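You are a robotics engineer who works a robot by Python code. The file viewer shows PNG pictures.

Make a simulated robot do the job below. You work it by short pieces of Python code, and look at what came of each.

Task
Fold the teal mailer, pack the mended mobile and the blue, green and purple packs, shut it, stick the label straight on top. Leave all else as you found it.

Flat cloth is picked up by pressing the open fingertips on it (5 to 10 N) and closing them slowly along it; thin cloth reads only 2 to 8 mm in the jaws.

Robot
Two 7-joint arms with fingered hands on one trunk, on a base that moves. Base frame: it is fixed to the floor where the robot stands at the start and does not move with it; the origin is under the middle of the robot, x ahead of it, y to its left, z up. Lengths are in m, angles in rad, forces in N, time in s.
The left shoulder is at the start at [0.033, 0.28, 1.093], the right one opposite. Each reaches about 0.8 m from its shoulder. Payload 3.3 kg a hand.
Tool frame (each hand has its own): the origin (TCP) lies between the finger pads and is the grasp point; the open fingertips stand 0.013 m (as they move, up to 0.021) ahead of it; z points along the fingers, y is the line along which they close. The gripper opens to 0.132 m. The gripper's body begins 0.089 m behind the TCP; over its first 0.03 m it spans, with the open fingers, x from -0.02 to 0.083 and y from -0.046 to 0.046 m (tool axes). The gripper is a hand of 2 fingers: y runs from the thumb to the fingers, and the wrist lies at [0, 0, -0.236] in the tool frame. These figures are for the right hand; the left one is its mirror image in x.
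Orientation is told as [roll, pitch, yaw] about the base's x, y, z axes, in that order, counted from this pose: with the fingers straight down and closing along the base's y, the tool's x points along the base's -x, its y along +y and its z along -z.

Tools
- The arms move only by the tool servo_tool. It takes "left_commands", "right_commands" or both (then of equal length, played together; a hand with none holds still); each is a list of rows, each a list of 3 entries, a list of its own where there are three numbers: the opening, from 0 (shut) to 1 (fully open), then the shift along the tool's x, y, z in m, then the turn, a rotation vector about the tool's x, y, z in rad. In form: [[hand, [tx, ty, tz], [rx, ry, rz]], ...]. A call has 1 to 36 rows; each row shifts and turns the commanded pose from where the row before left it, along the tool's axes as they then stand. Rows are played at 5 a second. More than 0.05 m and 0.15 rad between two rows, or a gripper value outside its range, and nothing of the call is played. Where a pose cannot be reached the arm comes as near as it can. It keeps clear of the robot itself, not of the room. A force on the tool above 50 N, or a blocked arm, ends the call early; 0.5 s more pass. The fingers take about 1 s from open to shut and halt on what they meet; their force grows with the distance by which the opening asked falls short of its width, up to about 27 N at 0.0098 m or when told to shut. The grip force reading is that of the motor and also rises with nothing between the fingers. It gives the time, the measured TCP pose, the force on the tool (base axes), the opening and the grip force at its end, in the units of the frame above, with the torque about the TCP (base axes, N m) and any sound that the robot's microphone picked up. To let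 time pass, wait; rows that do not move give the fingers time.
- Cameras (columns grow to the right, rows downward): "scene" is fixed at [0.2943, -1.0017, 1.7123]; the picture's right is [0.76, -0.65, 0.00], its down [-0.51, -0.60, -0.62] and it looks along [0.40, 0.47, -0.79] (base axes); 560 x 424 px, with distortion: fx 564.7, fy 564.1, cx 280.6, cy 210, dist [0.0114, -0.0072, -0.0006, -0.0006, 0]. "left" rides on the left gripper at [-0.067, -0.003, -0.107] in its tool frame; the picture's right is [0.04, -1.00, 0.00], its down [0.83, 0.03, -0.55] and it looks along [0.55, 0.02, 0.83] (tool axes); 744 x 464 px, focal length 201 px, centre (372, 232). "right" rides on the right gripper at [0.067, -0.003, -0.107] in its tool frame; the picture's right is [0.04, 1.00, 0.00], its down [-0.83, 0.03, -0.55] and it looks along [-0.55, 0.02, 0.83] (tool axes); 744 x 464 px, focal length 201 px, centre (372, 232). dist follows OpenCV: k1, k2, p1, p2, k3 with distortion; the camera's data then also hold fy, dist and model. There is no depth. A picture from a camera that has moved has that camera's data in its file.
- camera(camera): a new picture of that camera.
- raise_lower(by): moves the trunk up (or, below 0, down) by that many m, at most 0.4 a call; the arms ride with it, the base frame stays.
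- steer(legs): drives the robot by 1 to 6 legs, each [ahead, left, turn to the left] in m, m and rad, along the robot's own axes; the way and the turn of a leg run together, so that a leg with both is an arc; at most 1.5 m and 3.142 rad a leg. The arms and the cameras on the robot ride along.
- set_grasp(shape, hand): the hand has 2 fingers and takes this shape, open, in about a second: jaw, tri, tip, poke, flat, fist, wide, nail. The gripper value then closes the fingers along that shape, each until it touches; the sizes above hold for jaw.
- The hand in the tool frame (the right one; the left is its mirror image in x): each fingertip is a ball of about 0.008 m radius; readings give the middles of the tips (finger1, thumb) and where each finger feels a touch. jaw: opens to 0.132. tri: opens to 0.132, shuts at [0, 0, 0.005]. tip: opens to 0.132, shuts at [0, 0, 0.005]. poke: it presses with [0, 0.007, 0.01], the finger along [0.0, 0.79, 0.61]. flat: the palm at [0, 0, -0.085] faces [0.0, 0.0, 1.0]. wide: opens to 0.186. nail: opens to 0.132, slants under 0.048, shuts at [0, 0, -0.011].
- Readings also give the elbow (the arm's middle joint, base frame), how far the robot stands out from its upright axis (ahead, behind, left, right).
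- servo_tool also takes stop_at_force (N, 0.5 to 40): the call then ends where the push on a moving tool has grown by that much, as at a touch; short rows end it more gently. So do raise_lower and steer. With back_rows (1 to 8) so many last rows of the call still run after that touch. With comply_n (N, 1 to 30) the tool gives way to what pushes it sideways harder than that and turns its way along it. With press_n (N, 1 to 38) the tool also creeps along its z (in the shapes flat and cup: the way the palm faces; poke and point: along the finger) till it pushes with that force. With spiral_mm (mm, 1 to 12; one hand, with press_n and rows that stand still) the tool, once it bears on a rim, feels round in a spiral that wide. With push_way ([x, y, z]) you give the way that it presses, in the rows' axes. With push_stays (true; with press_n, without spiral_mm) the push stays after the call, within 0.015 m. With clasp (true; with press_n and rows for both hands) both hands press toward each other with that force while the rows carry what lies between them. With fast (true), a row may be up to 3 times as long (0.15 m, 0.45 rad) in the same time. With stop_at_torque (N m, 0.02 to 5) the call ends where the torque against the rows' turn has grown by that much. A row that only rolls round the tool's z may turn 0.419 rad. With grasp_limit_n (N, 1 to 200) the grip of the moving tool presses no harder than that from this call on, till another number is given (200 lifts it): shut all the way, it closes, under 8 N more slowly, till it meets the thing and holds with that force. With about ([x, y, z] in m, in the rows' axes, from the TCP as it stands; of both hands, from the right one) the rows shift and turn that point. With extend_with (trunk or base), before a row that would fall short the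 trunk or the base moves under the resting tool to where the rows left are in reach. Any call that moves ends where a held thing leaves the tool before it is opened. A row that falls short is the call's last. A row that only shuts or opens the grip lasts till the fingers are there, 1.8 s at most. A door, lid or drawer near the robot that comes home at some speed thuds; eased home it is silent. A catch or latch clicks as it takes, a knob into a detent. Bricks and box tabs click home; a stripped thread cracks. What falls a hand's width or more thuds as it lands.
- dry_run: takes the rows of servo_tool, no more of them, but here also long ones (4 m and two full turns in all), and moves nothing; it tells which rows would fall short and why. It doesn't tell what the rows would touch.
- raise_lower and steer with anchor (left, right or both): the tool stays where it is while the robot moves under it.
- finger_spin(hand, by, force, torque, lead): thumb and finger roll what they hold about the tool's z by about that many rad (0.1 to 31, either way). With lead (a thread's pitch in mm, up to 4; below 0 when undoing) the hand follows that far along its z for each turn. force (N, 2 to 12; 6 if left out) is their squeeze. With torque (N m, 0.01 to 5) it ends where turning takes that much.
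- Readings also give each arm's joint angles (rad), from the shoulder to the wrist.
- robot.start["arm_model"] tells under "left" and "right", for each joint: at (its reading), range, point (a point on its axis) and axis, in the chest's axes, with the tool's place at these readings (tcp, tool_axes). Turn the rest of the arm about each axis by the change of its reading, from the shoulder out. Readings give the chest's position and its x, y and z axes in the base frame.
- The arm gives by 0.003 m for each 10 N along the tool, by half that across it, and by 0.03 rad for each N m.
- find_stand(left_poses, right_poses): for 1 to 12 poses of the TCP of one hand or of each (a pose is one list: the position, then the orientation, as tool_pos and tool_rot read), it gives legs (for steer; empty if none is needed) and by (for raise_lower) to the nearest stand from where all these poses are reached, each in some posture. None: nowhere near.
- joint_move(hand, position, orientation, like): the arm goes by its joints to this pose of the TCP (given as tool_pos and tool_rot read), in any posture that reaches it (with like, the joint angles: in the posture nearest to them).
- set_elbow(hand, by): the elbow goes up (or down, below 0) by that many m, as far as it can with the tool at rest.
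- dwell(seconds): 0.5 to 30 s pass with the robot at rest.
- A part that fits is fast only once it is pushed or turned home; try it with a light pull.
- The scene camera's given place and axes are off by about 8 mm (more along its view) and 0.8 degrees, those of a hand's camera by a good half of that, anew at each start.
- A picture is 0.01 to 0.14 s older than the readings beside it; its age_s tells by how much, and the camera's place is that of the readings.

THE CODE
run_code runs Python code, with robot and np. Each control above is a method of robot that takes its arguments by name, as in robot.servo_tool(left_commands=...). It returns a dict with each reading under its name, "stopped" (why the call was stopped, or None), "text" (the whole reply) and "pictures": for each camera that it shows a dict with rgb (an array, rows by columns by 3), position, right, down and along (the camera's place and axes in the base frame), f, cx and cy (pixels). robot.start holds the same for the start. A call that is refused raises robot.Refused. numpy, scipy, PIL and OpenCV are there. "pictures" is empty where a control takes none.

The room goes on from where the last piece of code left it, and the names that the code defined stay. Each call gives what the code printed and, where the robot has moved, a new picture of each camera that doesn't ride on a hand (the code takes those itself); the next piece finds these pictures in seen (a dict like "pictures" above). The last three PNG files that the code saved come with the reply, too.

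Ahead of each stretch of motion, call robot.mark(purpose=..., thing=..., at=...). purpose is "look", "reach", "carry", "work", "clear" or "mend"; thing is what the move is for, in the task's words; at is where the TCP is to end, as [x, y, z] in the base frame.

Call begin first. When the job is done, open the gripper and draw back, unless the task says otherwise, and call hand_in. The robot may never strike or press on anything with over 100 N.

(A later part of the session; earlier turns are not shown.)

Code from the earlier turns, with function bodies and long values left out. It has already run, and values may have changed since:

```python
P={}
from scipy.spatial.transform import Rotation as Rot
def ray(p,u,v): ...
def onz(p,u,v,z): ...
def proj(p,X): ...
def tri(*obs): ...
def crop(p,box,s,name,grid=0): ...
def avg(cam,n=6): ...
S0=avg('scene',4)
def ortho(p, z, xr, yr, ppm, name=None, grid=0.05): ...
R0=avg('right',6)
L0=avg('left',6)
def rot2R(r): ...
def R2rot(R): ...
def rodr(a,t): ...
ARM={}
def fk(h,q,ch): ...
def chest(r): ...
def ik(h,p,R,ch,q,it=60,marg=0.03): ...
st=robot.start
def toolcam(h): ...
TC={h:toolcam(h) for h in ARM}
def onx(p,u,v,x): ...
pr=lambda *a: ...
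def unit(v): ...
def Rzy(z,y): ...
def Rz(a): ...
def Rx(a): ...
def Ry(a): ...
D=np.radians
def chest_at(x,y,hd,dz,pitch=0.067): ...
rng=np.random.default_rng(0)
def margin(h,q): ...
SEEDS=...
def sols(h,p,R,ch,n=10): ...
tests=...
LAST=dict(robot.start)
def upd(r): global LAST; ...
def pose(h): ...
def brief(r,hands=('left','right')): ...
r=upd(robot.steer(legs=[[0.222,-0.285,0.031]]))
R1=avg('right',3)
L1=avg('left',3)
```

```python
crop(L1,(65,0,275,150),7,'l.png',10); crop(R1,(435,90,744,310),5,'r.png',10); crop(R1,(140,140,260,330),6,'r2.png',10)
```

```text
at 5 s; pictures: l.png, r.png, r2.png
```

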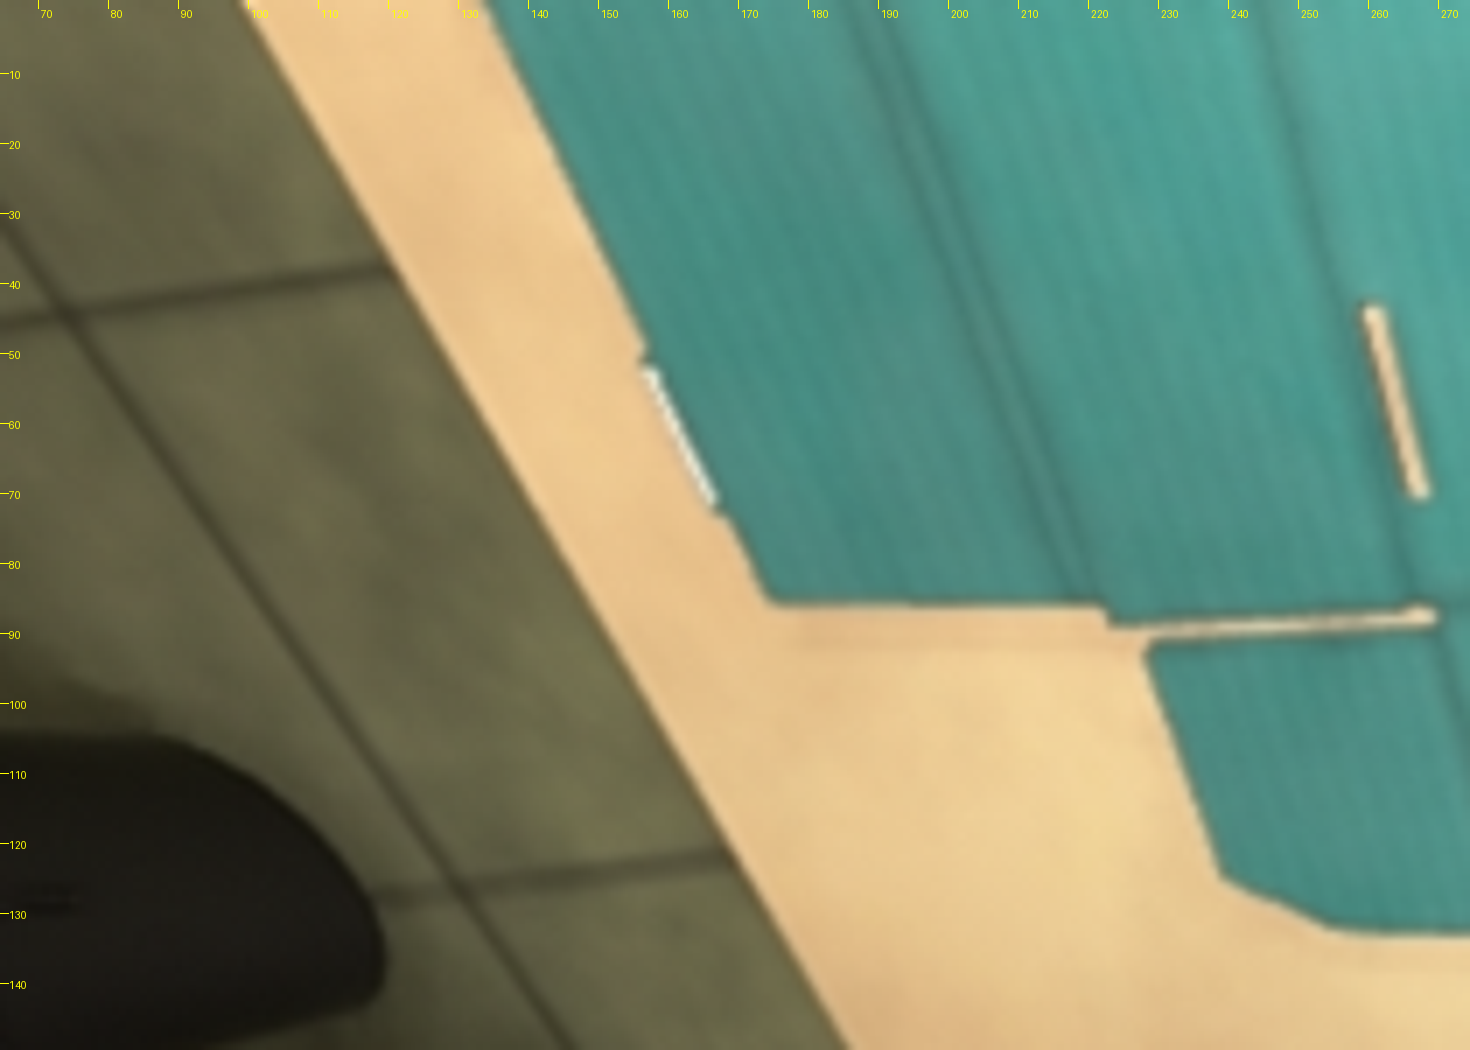

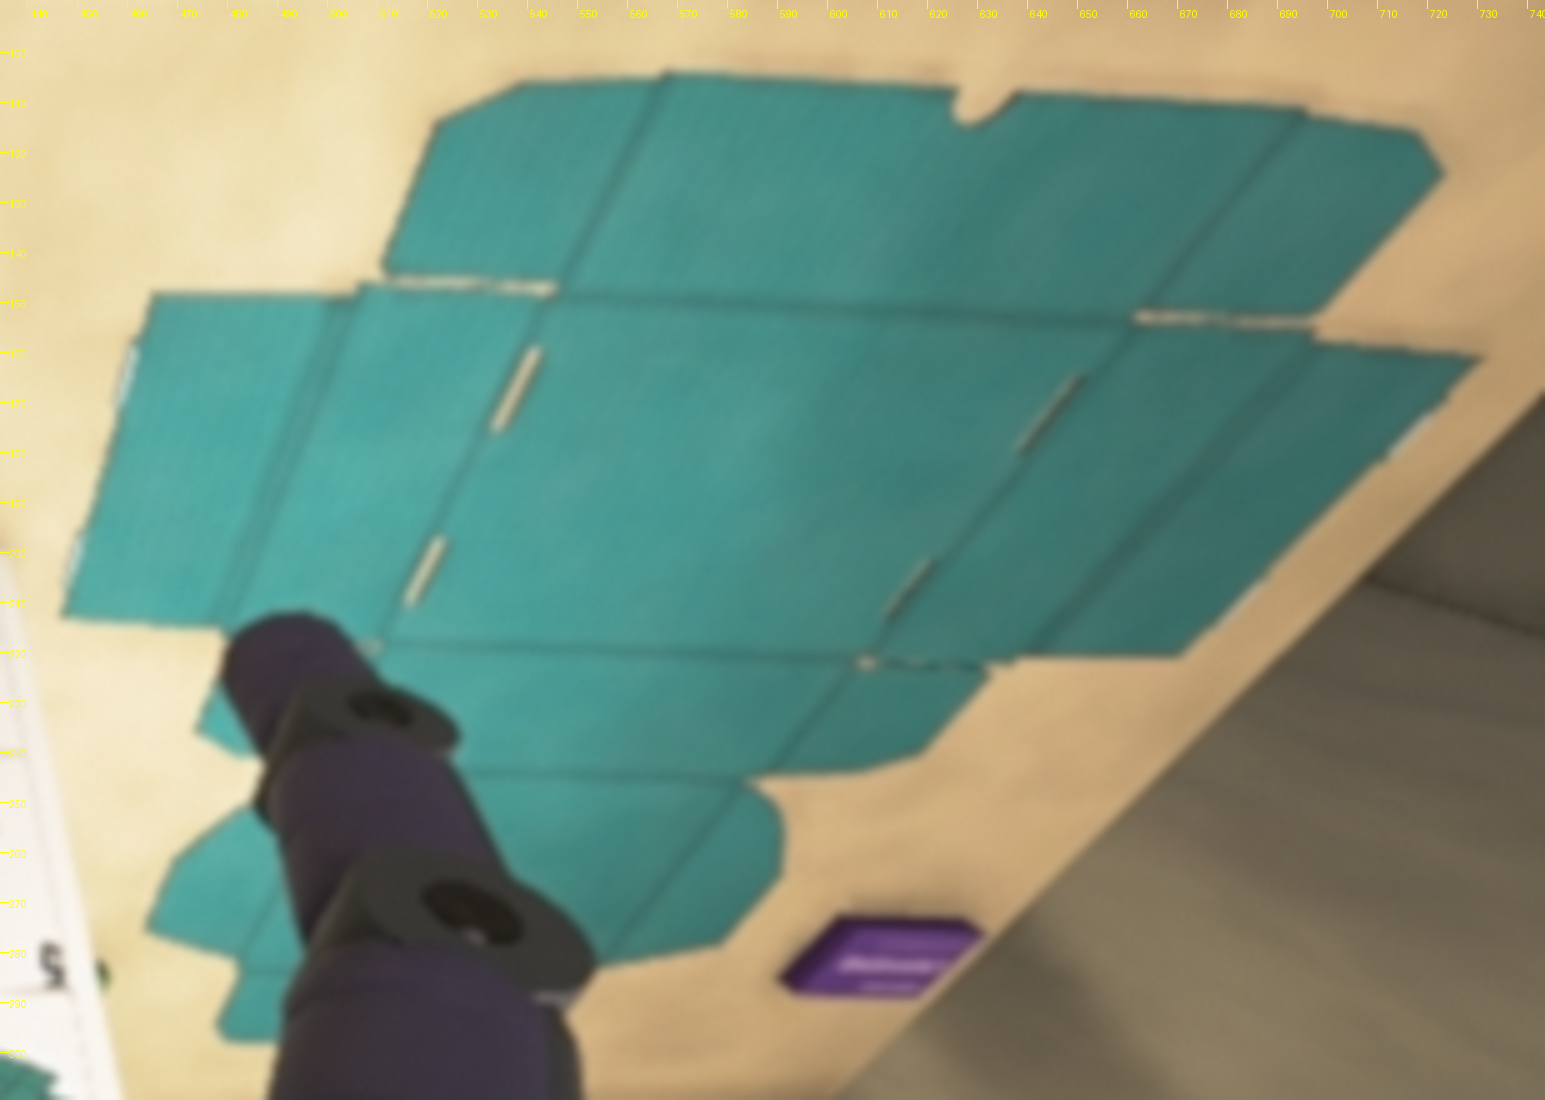

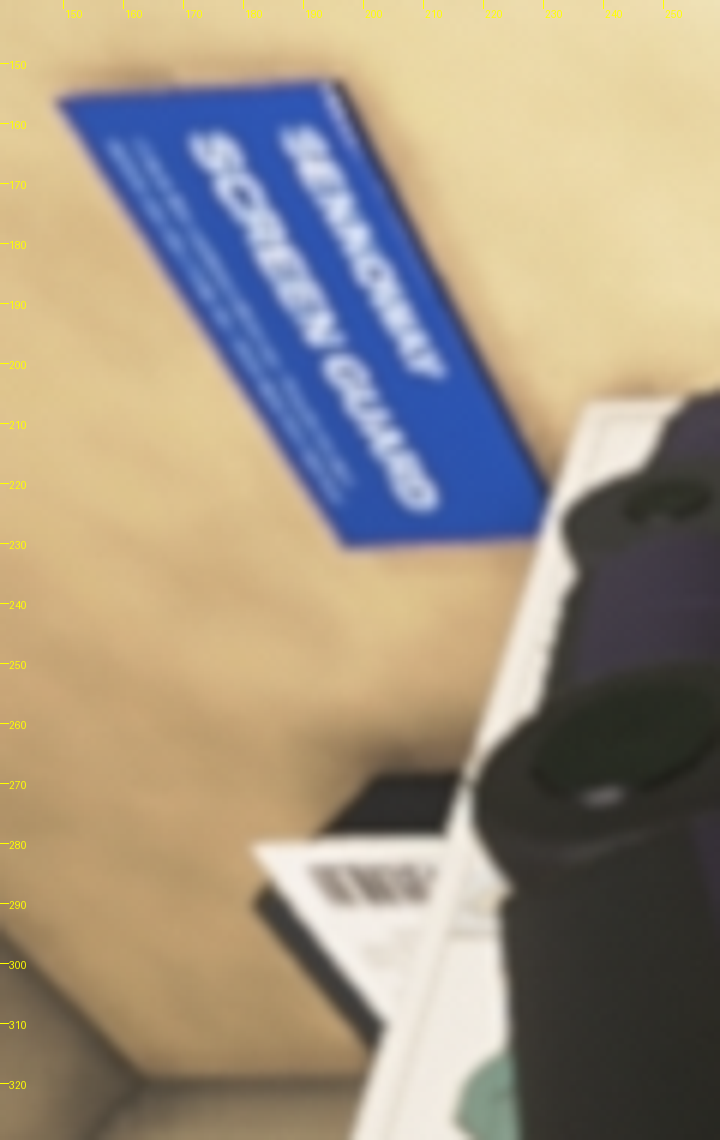

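```python
def seg(p0,R0_,g0,p1,R1_,g1,dl=0.04,da=0.13,n=None):
    rv=Rot.from_matrix(R0_.T@R1_).as_rotvec()
    if n is None: n=max(1,int(np.ceil(max(np.linalg.norm(p1-p0)/dl,np.linalg.norm(rv)/da)-1e-9)))
    return [(p0+(p1-p0)*k/n,R0_@Rot.from_rotvec(rv*k/n).as_matrix(),g0+(g1-g0)*k/n) for k in range(1,n+1)]
GR={'left':1.0,'right':1.0}
def path(h,wps,dl=0.04,da=0.13,start=None):
    p,R=start[:2] if start else pose(h); g=start[2] if start else GR[h]; out=[]
    for w in wps:
        p1=np.array(w[0],float); R1_=R if w[1] is None else w[1]; g1=g if len(w)<3 or w[2] is None else w[2]
        out+=seg(p,R,g,p1,R1_,g1,dl,da,w[3] if len(w)>3 else None); p,R,g=p1,R1_,g1
    return out
def torows(h,ps,start=None):
    p,R=start[:2] if start else pose(h); rows=[]
    for p1,R1_,g in ps:
        rows.append([float(np.clip(g,0,1)),(R.T@(p1-p)).tolist(),Rot.from_matrix(R.T@R1_).as_rotvec().tolist()]); p,R=p1,R1_
    return rows
def cmds(left=None,right=None):
    d={k:list(v) for k,v in (('left',left),('right',right)) if v}
    n=max(len(v) for v in d.values())
    for k in d: d[k]+= [d[k][-1]]*(n-len(d[k]))
    return d,{k+'_commands':torows(k,v) for k,v in d.items()}
def dry(left=None,right=None):
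    d,c=cmds(left,right); r=robot.dry_run(**c); print('DRY',len(list(d.values())[0]),r['text']); return r
def go(left=None,right=None,show=True,**kw):
    d,c=cmds(left,right); r=upd(robot.servo_tool(**c,**kw))
    for k in d:
        GR[k]=d[k][-1][2]
    if show:
        brief(r,tuple(d)); 
        for k in d: print('  err',k,(np.array(r[k+'_tool_pos'])-d[k][-1][0]).round(4),round(float(np.linalg.norm(Rot.from_matrix(rot2R(r[k+'_tool_rot']).T@d[k][-1][1]).as_rotvec())),3))
    return r
def follow(h,ps,ch=None,q=None,every=1,pr=True):
    ch=ch or chest(LAST); q=np.array(LAST[h+'_joint angles']) if q is None else q
    for i,(p,R,g) in enumerate(ps):
        q,e=ik(h,p,R,ch,q)
        if pr and (i%every==0 or i==len(ps)-1): print(i,q.round(2),'e',round(e,4),'m',round(margin(h,q),2),'elb',fk(h,q,ch)[2][3].round(2))
    return q
BY=0.026; BR=Rz(BY); BO=np.array([0.668,-0.237,0.825])
def W(X,Y,Z): return BO+BR@np.array([X,Y,Z])
def WR(z,y): return BR@Rzy(z,y)
t15=np.tan(D(15))
RLf=WR([t15,-0.1,-1],[-1,0,0]); RRh=WR([t15,0,-1],[0,1,0])
pl=path('left',[(W(-0.14,0.07,0.07),RLf)]); follow('left',pl,every=3); dry(left=pl)
for s in sols('right',W(-0.01,-0.055,0.015),RRh,chest(LAST),20): print(s.round(2),round(margin('right',s),2),fk('right',s,chest(LAST))[2][3].round(2))
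prr=path('right',[(W(-0.03,-0.055,0.08),RRh)]); follow('right',prr,every=3); dry(right=prr)
```

```text
0 [ 2.32 -0.13 -1.57  1.58 -1.42  0.7  -1.24] e 0.0 m 0.04 elb [ 0.46 -0.06  1.38]
3 [ 2.14  0.01 -1.51  1.88 -1.4   0.45 -0.72] e 0.0 m 0.07 elb [ 0.5  -0.02  1.34]
6 [ 2.    0.11 -1.54  2.1  -1.37  0.23 -0.26] e 0.0 m 0.09 elb [0.52 0.01 1.31]
9 [ 1.89  0.16 -1.63  2.25 -1.37 -0.01  0.17] e 0.0 m 0.09 elb [0.53 0.02 1.28]
12 [ 1.77  0.17 -1.76  2.33 -1.39 -0.26  0.58] e 0.0 m 0.07 elb [0.54 0.03 1.24]
DRY 13 every row is in reach
left fingertips at the last pose, as now bent (base frame): [[0.454, -0.173, 0.873], [0.598, -0.166, 0.912]]
[ 1.66 -0.17 -1.94  1.33 -1.21 -0.11  1.52] 0.23 [ 0.55 -0.48  1.2 ]
[ 1.81 -0.25 -2.18  1.4  -0.98  0.05  1.68] 0.16 [ 0.54 -0.46  1.24]
[ 1.58 -0.15 -1.8   1.29 -1.32 -0.22  1.45] 0.15 [ 0.55 -0.49  1.18]
[ 0.54 -0.27 -0.58  1.5  -0.27 -1.88 -0.68] 0.13 [ 0.42 -0.47  0.97]
[ 1.54 -0.14 -1.73  1.27 -1.37 -0.27  1.42] 0.1 [ 0.55 -0.49  1.17]
[ 1.52 -0.14 -1.71  1.26 -1.39 -0.29  1.4 ] 0.08 [ 0.55 -0.49  1.17]
[ 1.93 -0.33 -2.37  1.44 -0.77  0.16  1.82] 0.07 [ 0.52 -0.44  1.26]
[ 0.54 -0.37 -0.36  1.44 -0.8  -1.91 -0.34] 0.03 [ 0.42 -0.45  0.97]
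0 [-0.44  2.53  0.57  1.78 -1.19  0.75  0.88] e 0.0001 m 0.03 elb [ 0.4  -0.71  1.4 ]
3 [-0.83  2.54  1.12  1.94 -1.32  0.44  1.28] e 0.0002 m 0.03 elb [ 0.47 -0.7   1.35]
6 [-1.12  2.54  1.37  2.09 -1.27  0.13  1.5 ] e 0.0483 m 0.03 elb [ 0.51 -0.7   1.29]
9 [-1.12  2.54  1.15  2.14 -0.89 -0.03  1.48] e 0.1234 m 0.03 elb [ 0.51 -0.7   1.29]
10 [-1.12  2.54  1.08  2.06 -0.73  0.02  1.36] e 0.156 m 0.03 elb [ 0.51 -0.7   1.28]
DRY 11 right hand would fall short: row 5, 6, 7, 8, 9, 10, 11 (row 5: joint 2, 5 at its end (1 is at the shoulder); short by 0.006 m and 0.0 rad; the last pose is in reach with the trunk moved by 0.05 m; with extend_with the robot looks for a place from which the rows are in reach)
right fingertips at the last pose, as now bent (base frame): [[0.637, -0.219, 0.902], [0.641, -0.367, 0.903]]
at 5 s; pictures: scene
```

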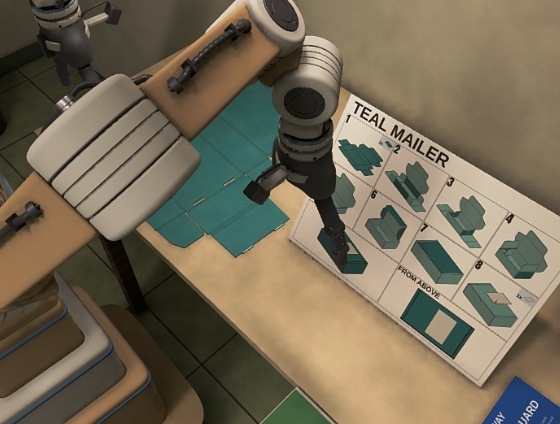

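```python
ch=chest(LAST); q0=np.array(LAST['right_joint angles'])
def lean(az,t): # tool z: pointing toward azimuth az (box frame), t from straight down
    return np.array([np.sin(t)*np.cos(az),np.sin(t)*np.sin(az),-np.cos(t)])
RRh=WR(lean(D(50),D(27)),[-np.sin(D(50)),np.cos(D(50)),0])
for s in sols('right',W(0,-0.06,0.015),RRh,ch,20)[:8]: print(s.round(2),round(margin('right',s),2),fk('right',s,ch)[2][3].round(2))
for tgt in ([0.58,-0.42,0.98],[0.55,-0.5,1.0]):
  ss=sols('right',tgt,RRh,ch,30); print(tgt)
  for s in ss[:12:3]:
    print('q',s.round(2),round(margin('right',s),2))
    print('   ',[tuple(fk('right',q0+(s-q0)*t,ch)[0].round(2).tolist()) for t in np.linspace(0,1,7)])
print('card top',tri((S0,1053/3,283/3),(R1,943/2,742/2)),onz(R1,366/2,760/2,1.07))
print('label corner',tri((R0,91.5,379),(R1,181,280.5)))
```

```text
[ 1.43  0.25 -1.67  1.63 -1.   -0.37  0.38] 0.46 [ 0.55 -0.6   1.14]
[ 1.33  0.26 -1.5   1.61 -1.11 -0.44  0.31] 0.35 [ 0.55 -0.6   1.12]
[ 1.14  0.23 -1.2   1.56 -1.3  -0.6   0.18] 0.16 [ 0.53 -0.6   1.07]
[ 1.13  0.23 -1.19  1.56 -1.32 -0.61  0.17] 0.15 [ 0.53 -0.6   1.07]
[ 1.07  0.2  -1.09  1.55 -1.37 -0.66  0.13] 0.09 [ 0.52 -0.59  1.06]
[ 1.06  0.2  -1.08  1.54 -1.38 -0.67  0.13] 0.09 [ 0.52 -0.59  1.06]
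[ 1.93 -0.04 -2.49  1.71 -0.3  -0.13  0.84] 0.08 [ 0.55 -0.53  1.27]
[ 0.32 -0.34 -0.31  1.72  0.09 -1.69 -2.16] 0.07 [ 0.37 -0.46  0.94]
[0.58, -0.42, 0.98]
q [ 1.76  0.71 -1.44  2.41 -1.33 -0.09  0.85] 0.11
    [(0.61, -0.68, 1.11), (0.57, -0.77, 1.09), (0.54, -0.77, 1.02), (0.56, -0.69, 0.97), (0.58, -0.58, 0.95), (0.59, -0.47, 0.97), (0.58, -0.42, 0.98)]
q [ 1.71  0.71 -1.38  2.41 -1.37 -0.09  0.85] 0.09
    [(0.61, -0.68, 1.11), (0.57, -0.77, 1.09), (0.54, -0.77, 1.02), (0.56, -0.69, 0.97), (0.58, -0.58, 0.95), (0.59, -0.48, 0.96), (0.58, -0.42, 0.98)]
q [ 1.67  0.7  -1.33  2.41 -1.41 -0.09  0.85] 0.05
    [(0.61, -0.68, 1.11), (0.57, -0.77, 1.09), (0.54, -0.77, 1.02), (0.55, -0.69, 0.97), (0.58, -0.58, 0.95), (0.58, -0.48, 0.96), (0.58, -0.42, 0.98)]
q [ 1.65  0.7  -1.3   2.41 -1.43 -0.09  0.85] 0.03
    [(0.61, -0.68, 1.11), (0.57, -0.77, 1.09), (0.54, -0.77, 1.02), (0.55, -0.7, 0.97), (0.58, -0.59, 0.95), (0.58, -0.48, 0.96), (0.58, -0.42, 0.98)]
[0.55, -0.5, 1.0]
card top (array([ 0.8629, -0.5148,  1.0819]), [0.0015, 0.0015]) [ 0.9526 -0.9633  1.07  ]
label corner (array([ 0.914 , -1.0822,  0.8966]), [0.0004, 0.0004])
at 5 s; pictures: none, as the robot has not moved
```

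```python
robot.mark(purpose='reach',thing='teal mailer',at=W(-0.135,0.07,0.06).tolist())
r=upd(robot.set_grasp(shape='nail',hand='left'))
RLf=WR([t15,0,-1],[-1,0,0])
r=go(left=path('left',[(W(-0.135,0.07,0.06),RLf,0.3)])); print(r['left_fingertips'])
tg=W(-0.035,-0.10,0.09)
robot.mark(purpose='reach',thing='teal mailer',at=tg.tolist())
like,e=ik('right',tg,RRh,chest(LAST),[1.55,0.4,-1.65,1.9,-1.1,-0.3,0.5]); print(like,e)
r=upd(robot.joint_move(hand='right',position=tg.tolist(),orientation=R2rot(RRh).tolist(),like=like.tolist())); brief(r)
R2=avg('right',3); L2=avg('left',3)
crop(R2,(0,0,744,464),2,'r.png',50); crop(L2,(0,0,744,464),2,'l.png',50)
```

```text
t 9.0 stopped: None
  left [0.5313, -0.1695, 0.8868] [-0.259, -0.001, 1.59] F [-0.6, 0.0, -0.1] gap 0.039 g 0.0 q [ 1.94  0.02 -1.96  2.26 -1.21 -0.18  0.61]
  > left joints allow a turn about the tool's z of: [3.665, -2.269]
  err left [0.0001 0.001  0.0018] 0.007
[[0.0002, 0.0283, -0.0103], [0.0008, -0.0285, -0.0109]]
[ 1.6139  0.4127 -1.6084  1.9803 -1.1646 -0.2945  0.6445] 1.721214949998624e-05
t 13.4 stopped: None
  left [0.5308, -0.169, 0.8868] [-0.259, 0.001, 1.601] F [1.0, -0.4, -0.1] gap 0.039 g 0.1 q [ 1.94  0.02 -1.96  2.26 -1.22 -0.18  0.62]
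  right [0.6357, -0.3378, 0.9149] [0.004, -0.469, 0.894] F [0.1, 0.6, 0.1] gap 0.1322 g 0.1 q [ 1.65  0.41 -1.64  2.   -1.15 -0.28  0.68]
at 13 s; pictures: scene, r.png, l.png
```

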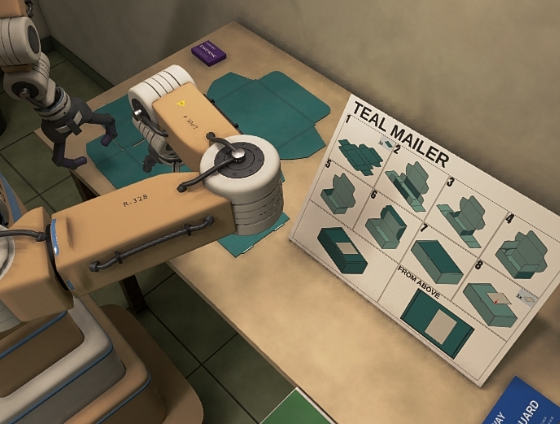

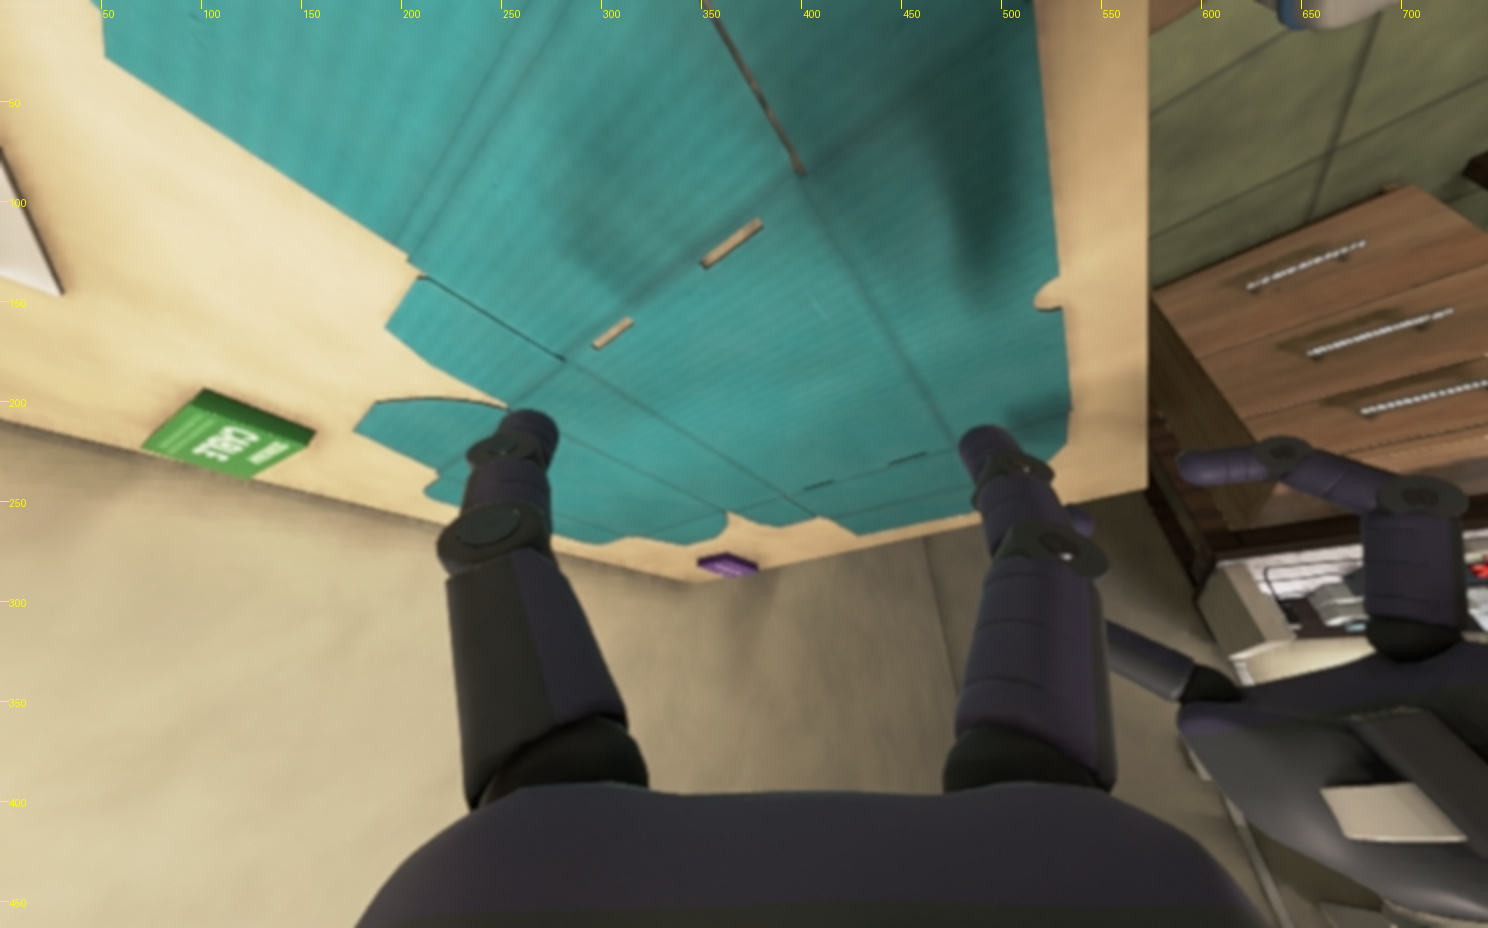

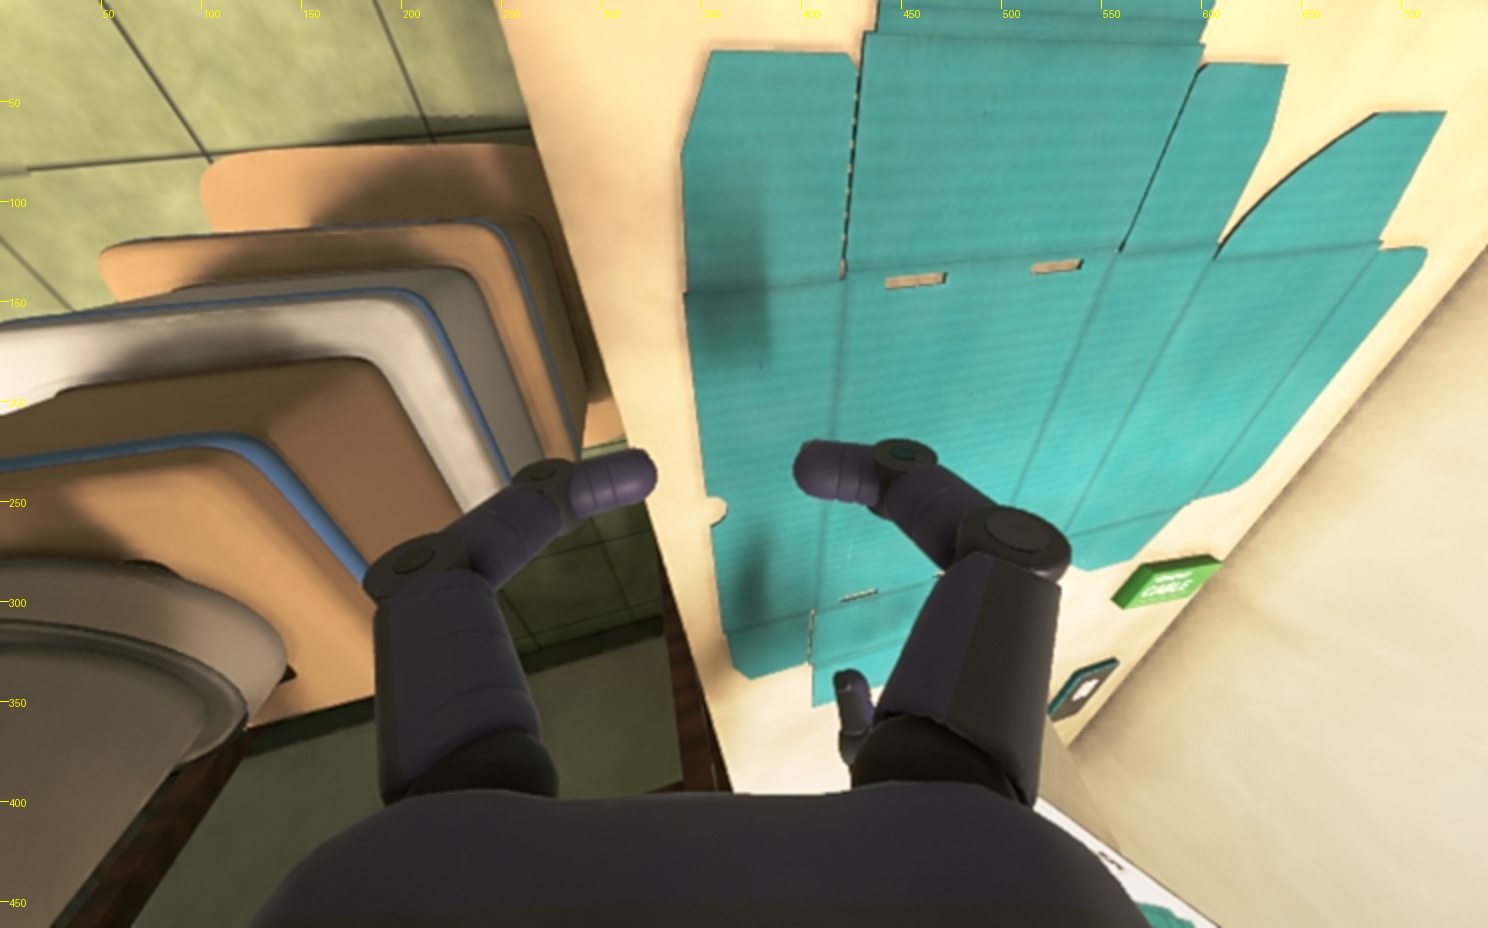

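```python
crop(L2,(330,0,744,300),4,'l.png',10); crop(L2,(330,240,630,400),5,'l2.png',10); crop(R2,(560,190,744,340),8,'r.png',10)
```

```text
at 13 s; pictures: l.png, l2.png, r.png
```

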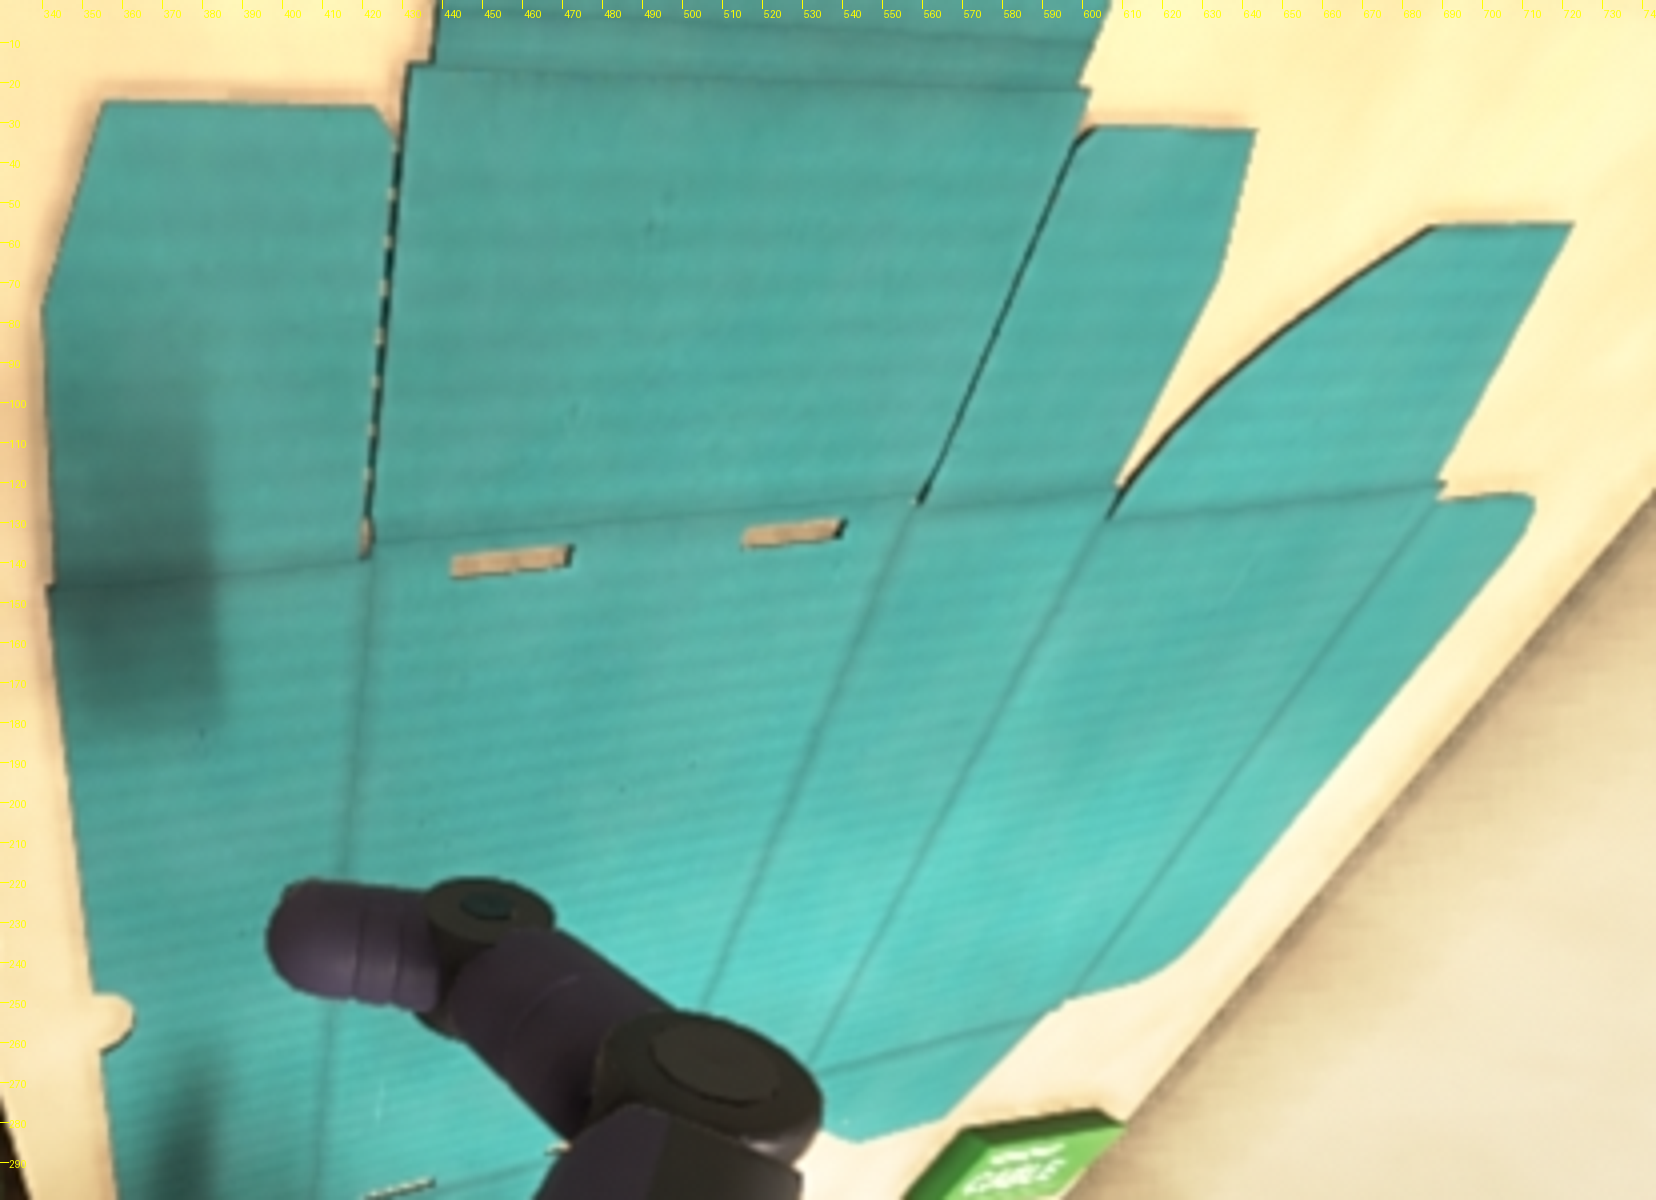

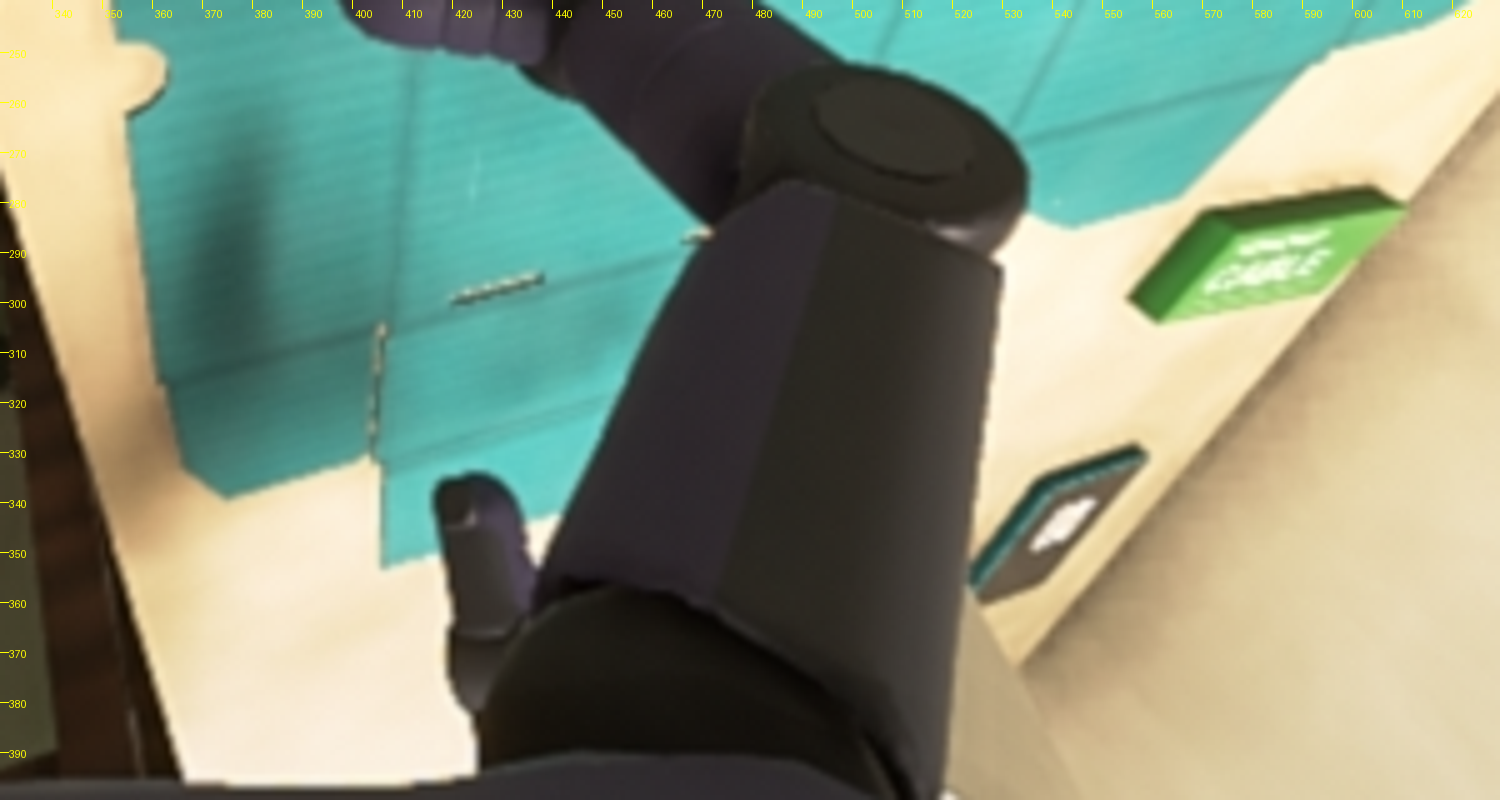

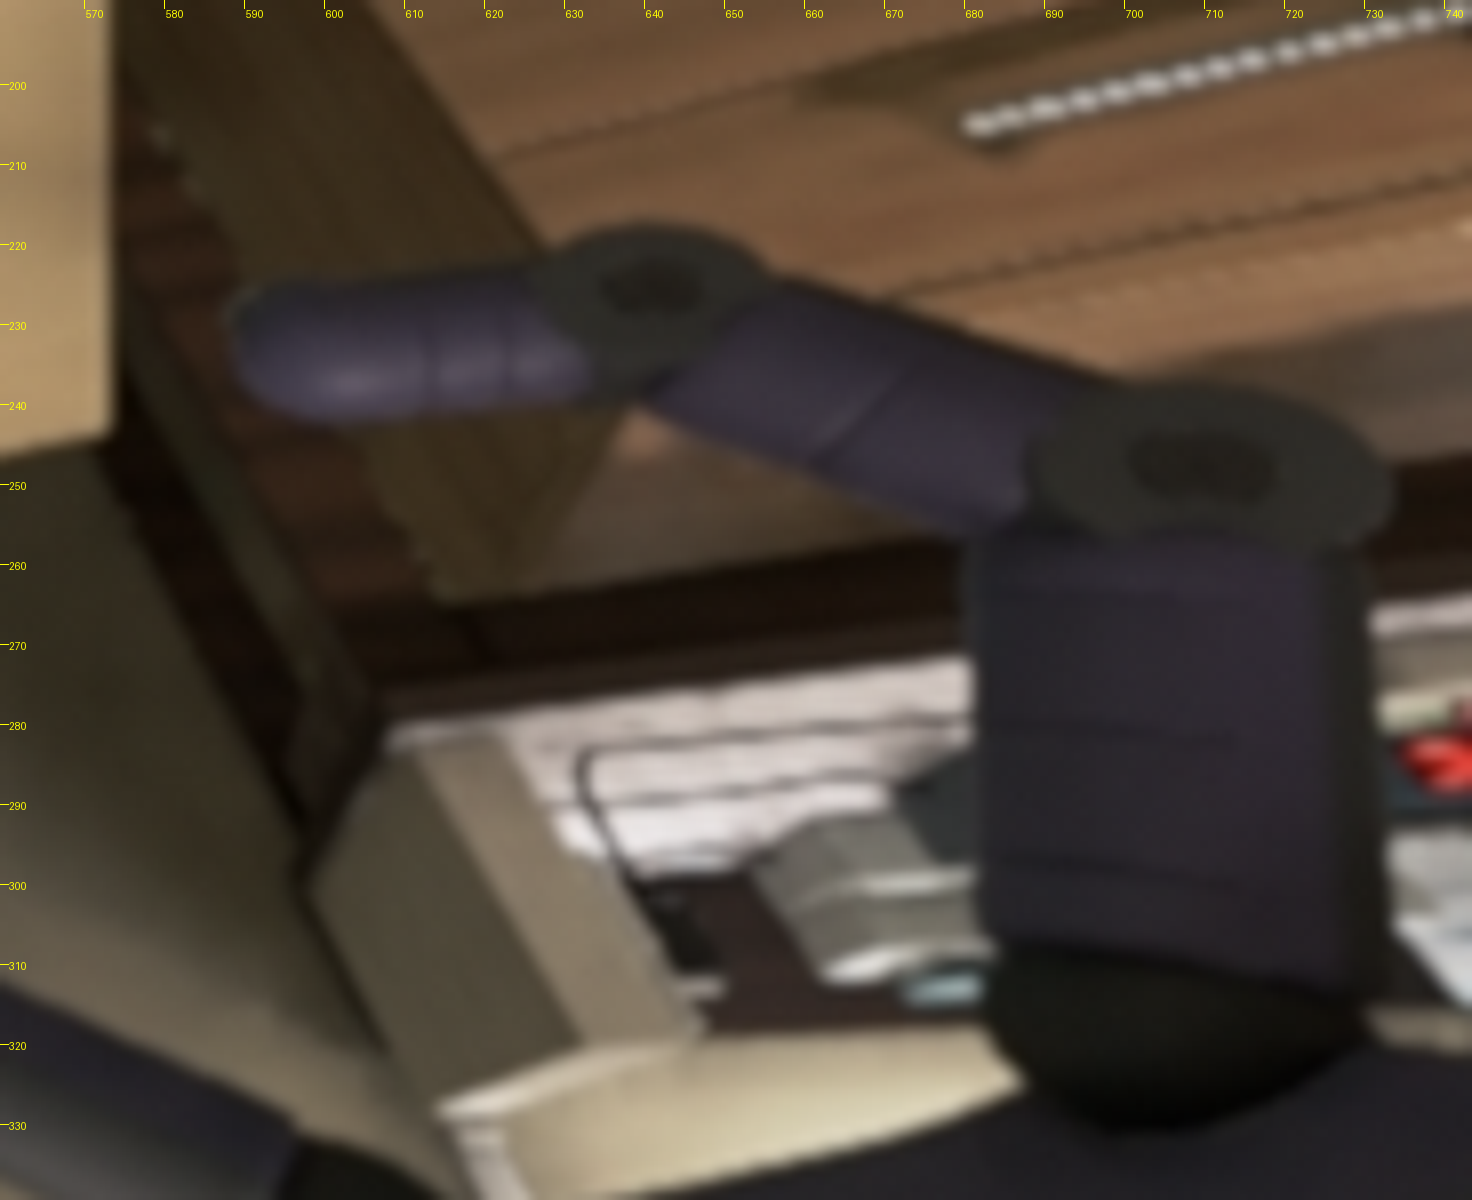

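```python
from scipy.optimize import least_squares
def cp(box,s,d): return {k:(box[0]+v[0]/s-.5,box[1]+v[1]/s-.5) for k,v in d.items()}
OBS=[('scene',S0,cp((75,60),6,dict(iLf=(97,318),iLb=(402,160),oLf=(186,429),oLb=(527,252),efL1=(66,508),efL2=(72,560),fwL=(122,636),nL=(277,802),nR=(314,843),fwR=(483,1022),efR2=(578,1103),efR1=(659,1127),oRf=(797,1050),iRf=(963,1186),iRb=(1290,953),oRb=(1157,807),ebR1=(1260,722),ebR2=(1238,660),dRf=(1506,513),dRn=(1405,580),dLf=(933,72),dLn=(836,126),ebL1=(641,197),ebL2=(709,215),sLF=(382,498),sLB=(562,397),sRF=(744,848),sRB=(926,730),lidL=(1084,117),lidR=(1447,385)))),
('right',R1,cp((435,90),5,dict(iRf=(153,293),iRb=(62,617),oRf=(359,283),efR1=(436,123),efR2=(521,85),fwR=(667,71),nR=(960,89),nL=(1017,92),fwL=(1308,108),efL2=(1418,132),efL1=(1446,173),oLf=(1317,329),iLf=(1483,356),iLb=(1181,657),oLb=(1013,664),ebL1=(922,753),ebL2=(862,771),dLn=(781,877),dLf=(722,945),dRf=(146,931),dRn=(175,860),ebR1=(195,732),sRF=(517,389),sRB=(425,571),sLF=(1051,414),sLB=(910,587)))),
('right',R0,cp((300,220),5,dict(iRf=(96,285),iRb=(133,483),oRf=(279,272),efR1=(288,177),efR2=(355,150),fwR=(476,142),nR=(746,141),nL=(806,141),efL2=(1184,153),efL1=(1237,181),iLf=(1355,287),ebR1=(302,550),dRn=(332,630),dRf=(332,676),sRF=(462,332),sRB=(450,447),sLB=(908,446)))),
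('left',L1,{**cp((65,0),7,dict(iLf=(772,604),oLf=(1108,628),efL1=(1222,877),efL2=(1330,930)))}),
('left',L2,{**cp((330,0),4,dict(efL1=(104,100),efL2=(42,310),fwL=(47,586),nL=(93,994),nR=(103,1052),oLf=(407,62),oLb=(1091,89),ebL1=(1257,129),ebL2=(1219,280),dLn=(1432,227),dLf=(1575,222),sLF=(511,562),sLB=(793,534),dRn=(860,1142),dRf=(945,1117),lidL=(1446,483))),**cp((330,240),5,dict(fwR=(158,383),efR2=(184,468),efR1=(228,499),iRf=(383,569),sRF=(498,288)))}),
('right',R2,cp((0,0),2,dict(iRb=(106,57),oRb=(407,260),sRF=(731,243),sRB=(613,333),nR=(1059,277),nL=(1061,308),ebR1=(386,327),dRn=(376,402),dRf=(353,431),iLb=(858,535),sLF=(907,458),sLB=(818,485),fwL=(1071,409))))]
OBS[3]=('left',L1,cp((0,0),2,dict(iLf=(349,173),oLf=(446,179),efL1=(479,251),efL2=(510,266),fwL=(565,270),nL=(678,266),nR=(702,265),fwR=(818,259),efR2=(868,251),efR1=(901,233),iRf=(1020,139),oRf=(919,157),sLF=(529,115),sRF=(822,99))))
OBS[3][2].update(cp((65,0),7,dict(iLf=(772,604),oLf=(1108,628),efL1=(1222,877),efL2=(1330,930))))
crop(L1,(165,0,530,150),4.5,'l.png',10)
```

```text
at 13 s; pictures: l.png
```

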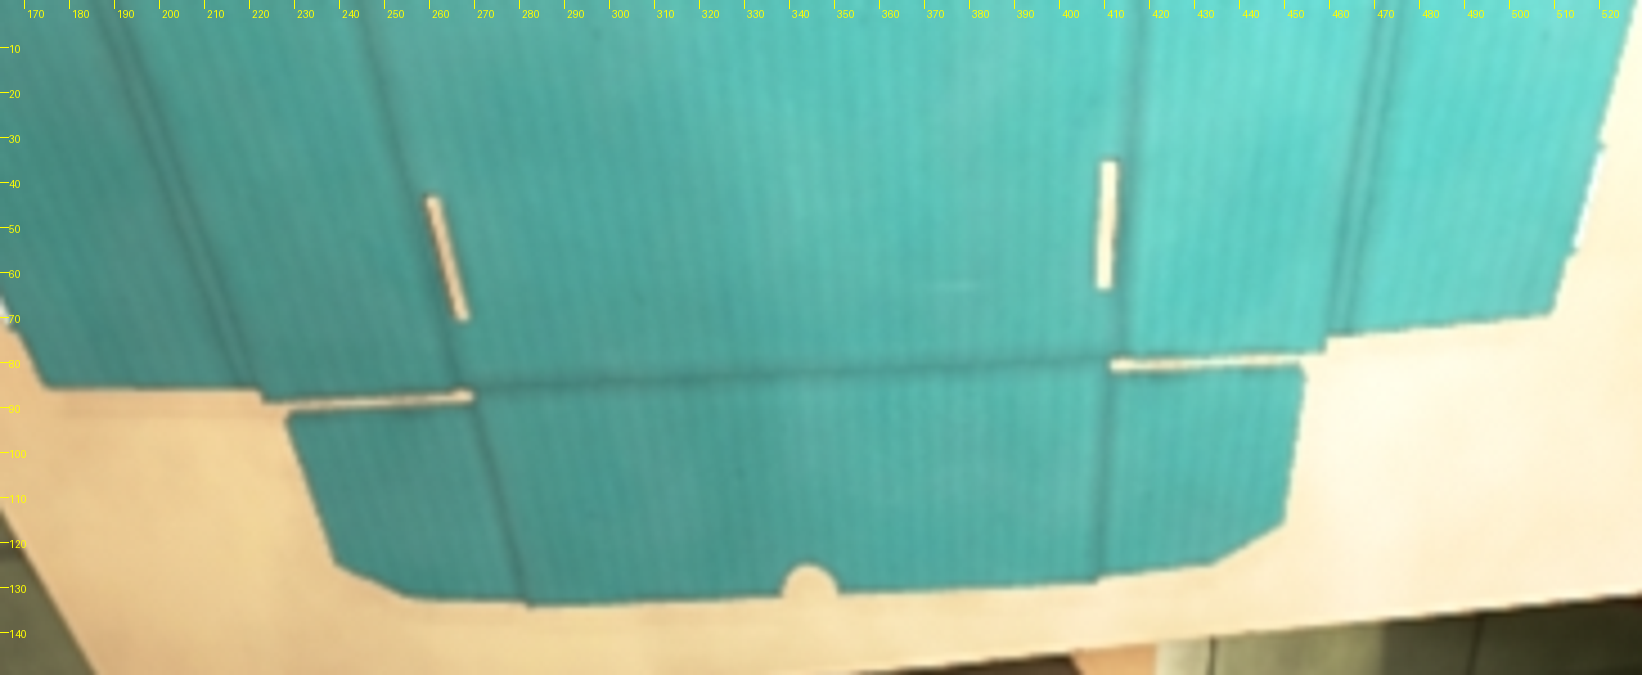

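```python
OBS[3][2].update(cp((165,0),4.5,dict(fwL=(526,608),nL=(781,596),nR=(839,594),fwR=(1097,583),efR2=(1213,564),efR1=(1285,522),iRf=(1553,313),oRf=(1326,351),sLF=(447,259),sRF=(1107,225))))
def corr(p,c):
    A=np.stack([p['right'],p['down'],p['along']],1); A=Rot.from_matrix(A).as_matrix()
    q=dict(p); q['position']=p['position']+A@c[:3]; B=A@Rot.from_rotvec(c[3:6]).as_matrix()
    q['right'],q['down'],q['along']=B.T; return q
names=sorted({k for o in OBS for k in o[2]})
X0=np.array([tri(*[(p,*d[k]) for c,p,d in OBS if k in d])[0] for k in names])
ci={'scene':0,'left':1,'right':2}
def res(x):
    C=x[:18].reshape(3,6); V=x[18:18+6*len(OBS)].reshape(-1,6); X=x[18+6*len(OBS):].reshape(-1,3); r=[]
    for j,(c,p,d) in enumerate(OBS):
        q=corr(p,C[ci[c]]+V[j]); ks=list(d)
        r.append(((proj(q,X[[names.index(k) for k in ks]])-np.array([d[k] for k in ks]))/0.4).ravel())
        r.append(V[j]/(np.r_[[.0007]*3,[.002]*3] if c!='scene' else 1e-5))
    r.append(C[0]/np.r_[.006,.006,.012,[.01]*3]); r.append(C[1]/np.r_[[.003]*3,[.006]*3]); r.append(C[2]/np.r_[[.003]*3,[.006]*3])
    sl=X[[names.index(k) for k in ('sLF','sLB','sRF','sRB')],2]; r.append((sl-sl.mean())/0.0003)
    return np.concatenate(r)
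s=least_squares(res,np.r_[np.zeros(18+6*len(OBS)),X0.ravel()],loss='soft_l1',x_scale=0.01)
CAL={c:s.x[6*i:6*i+6] for c,i in ci.items()}; print(CAL, np.sqrt(np.mean(s.fun**2)))
print(s.x[18:18+6*len(OBS)].reshape(-1,6))
PT=dict(zip(names,s.x[18+6*len(OBS):].reshape(-1,3)))
BO=np.mean([PT[k] for k in ('sLF','sLB','sRF','sRB')],0); d=(PT['sLF']+PT['sLB']+PT['iLf']+PT['iLb']-PT['sRF']-PT['sRB']-PT['iRf']-PT['iRb']); BY=np.arctan2(-d[0],d[1]); BR=Rz(BY)
print(BO,BY)
def Bx(p): return BR.T@(np.array(p)-BO)
for k in names: print(k,Bx(PT[k]).round(4))
```

```text
{'scene': array([ 0.0079, -0.0014,  0.016 , -0.0024, -0.0004,  0.0006]), 'left': array([ 0.0065, -0.0011,  0.0007, -0.0047,  0.0013,  0.0087]), 'right': array([-0.0051, -0.0011, -0.0019, -0.0087,  0.0058,  0.0062])} 0.6906301347384932
[[ 0.     -0.      0.     -0.     -0.      0.    ]
 [ 0.0003  0.     -0.0013  0.0002 -0.0013  0.0003]
 [ 0.      0.0001  0.0001  0.0001  0.0002  0.0001]
 [ 0.0004  0.0001  0.0002 -0.0002  0.0004  0.0005]
 [-0.0002 -0.0001 -0.0001 -0.0002 -0.0002  0.    ]
 [-0.0005 -0.0002  0.0005 -0.0009  0.0018  0.0001]]
[ 0.6741 -0.2432  0.8221] 0.02145855934815322
dLf [0.2597 0.1657 0.0004]
dLn [ 0.2083  0.1652 -0.0012]
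dRf [ 0.2606 -0.1652  0.0003]
dRn [ 0.2096 -0.1651 -0.0006]
ebL1 [0.1262 0.1814 0.0006]
ebL2 [0.1367 0.1557 0.0022]
ebR1 [ 0.1274 -0.1809 -0.0003]
ebR2 [-0.2206 -0.5634  0.6059]
efL1 [-0.1262  0.1817 -0.0001]
efL2 [-0.1389  0.1562  0.0003]
efR1 [-0.1253 -0.1817 -0.0004]
efR2 [-0.1382 -0.157  -0.0009]
fwL [-0.1436  0.113  -0.0008]
fwR [-0.1434 -0.1116 -0.0004]
iLb [ 0.0695  0.2661 -0.0028]
iLf [-0.0679  0.2619 -0.0011]
iRb [ 0.0685 -0.2614  0.0006]
iRf [-0.0671 -0.2618 -0.0003]
lidL [0.2875 0.1048 0.0001]
lidR [-0.4659 -0.8267  0.9869]
nL [-0.1436  0.011  -0.0006]
nR [-0.1435 -0.0105 -0.0002]
oLb [ 0.0751  0.1867 -0.0001]
oLf [-0.0746  0.1872 -0.0012]
oRb [ 0.0756 -0.1869 -0.0003]
oRf [-0.0743 -0.1867 -0.0006]
sLB [0.039  0.109  0.0001]
sLF [-0.039   0.1089  0.    ]
sRB [ 0.039  -0.1089  0.    ]
sRF [-0.039  -0.1089 -0.0002]
at 13 s; pictures: none, as the robot has not moved
```

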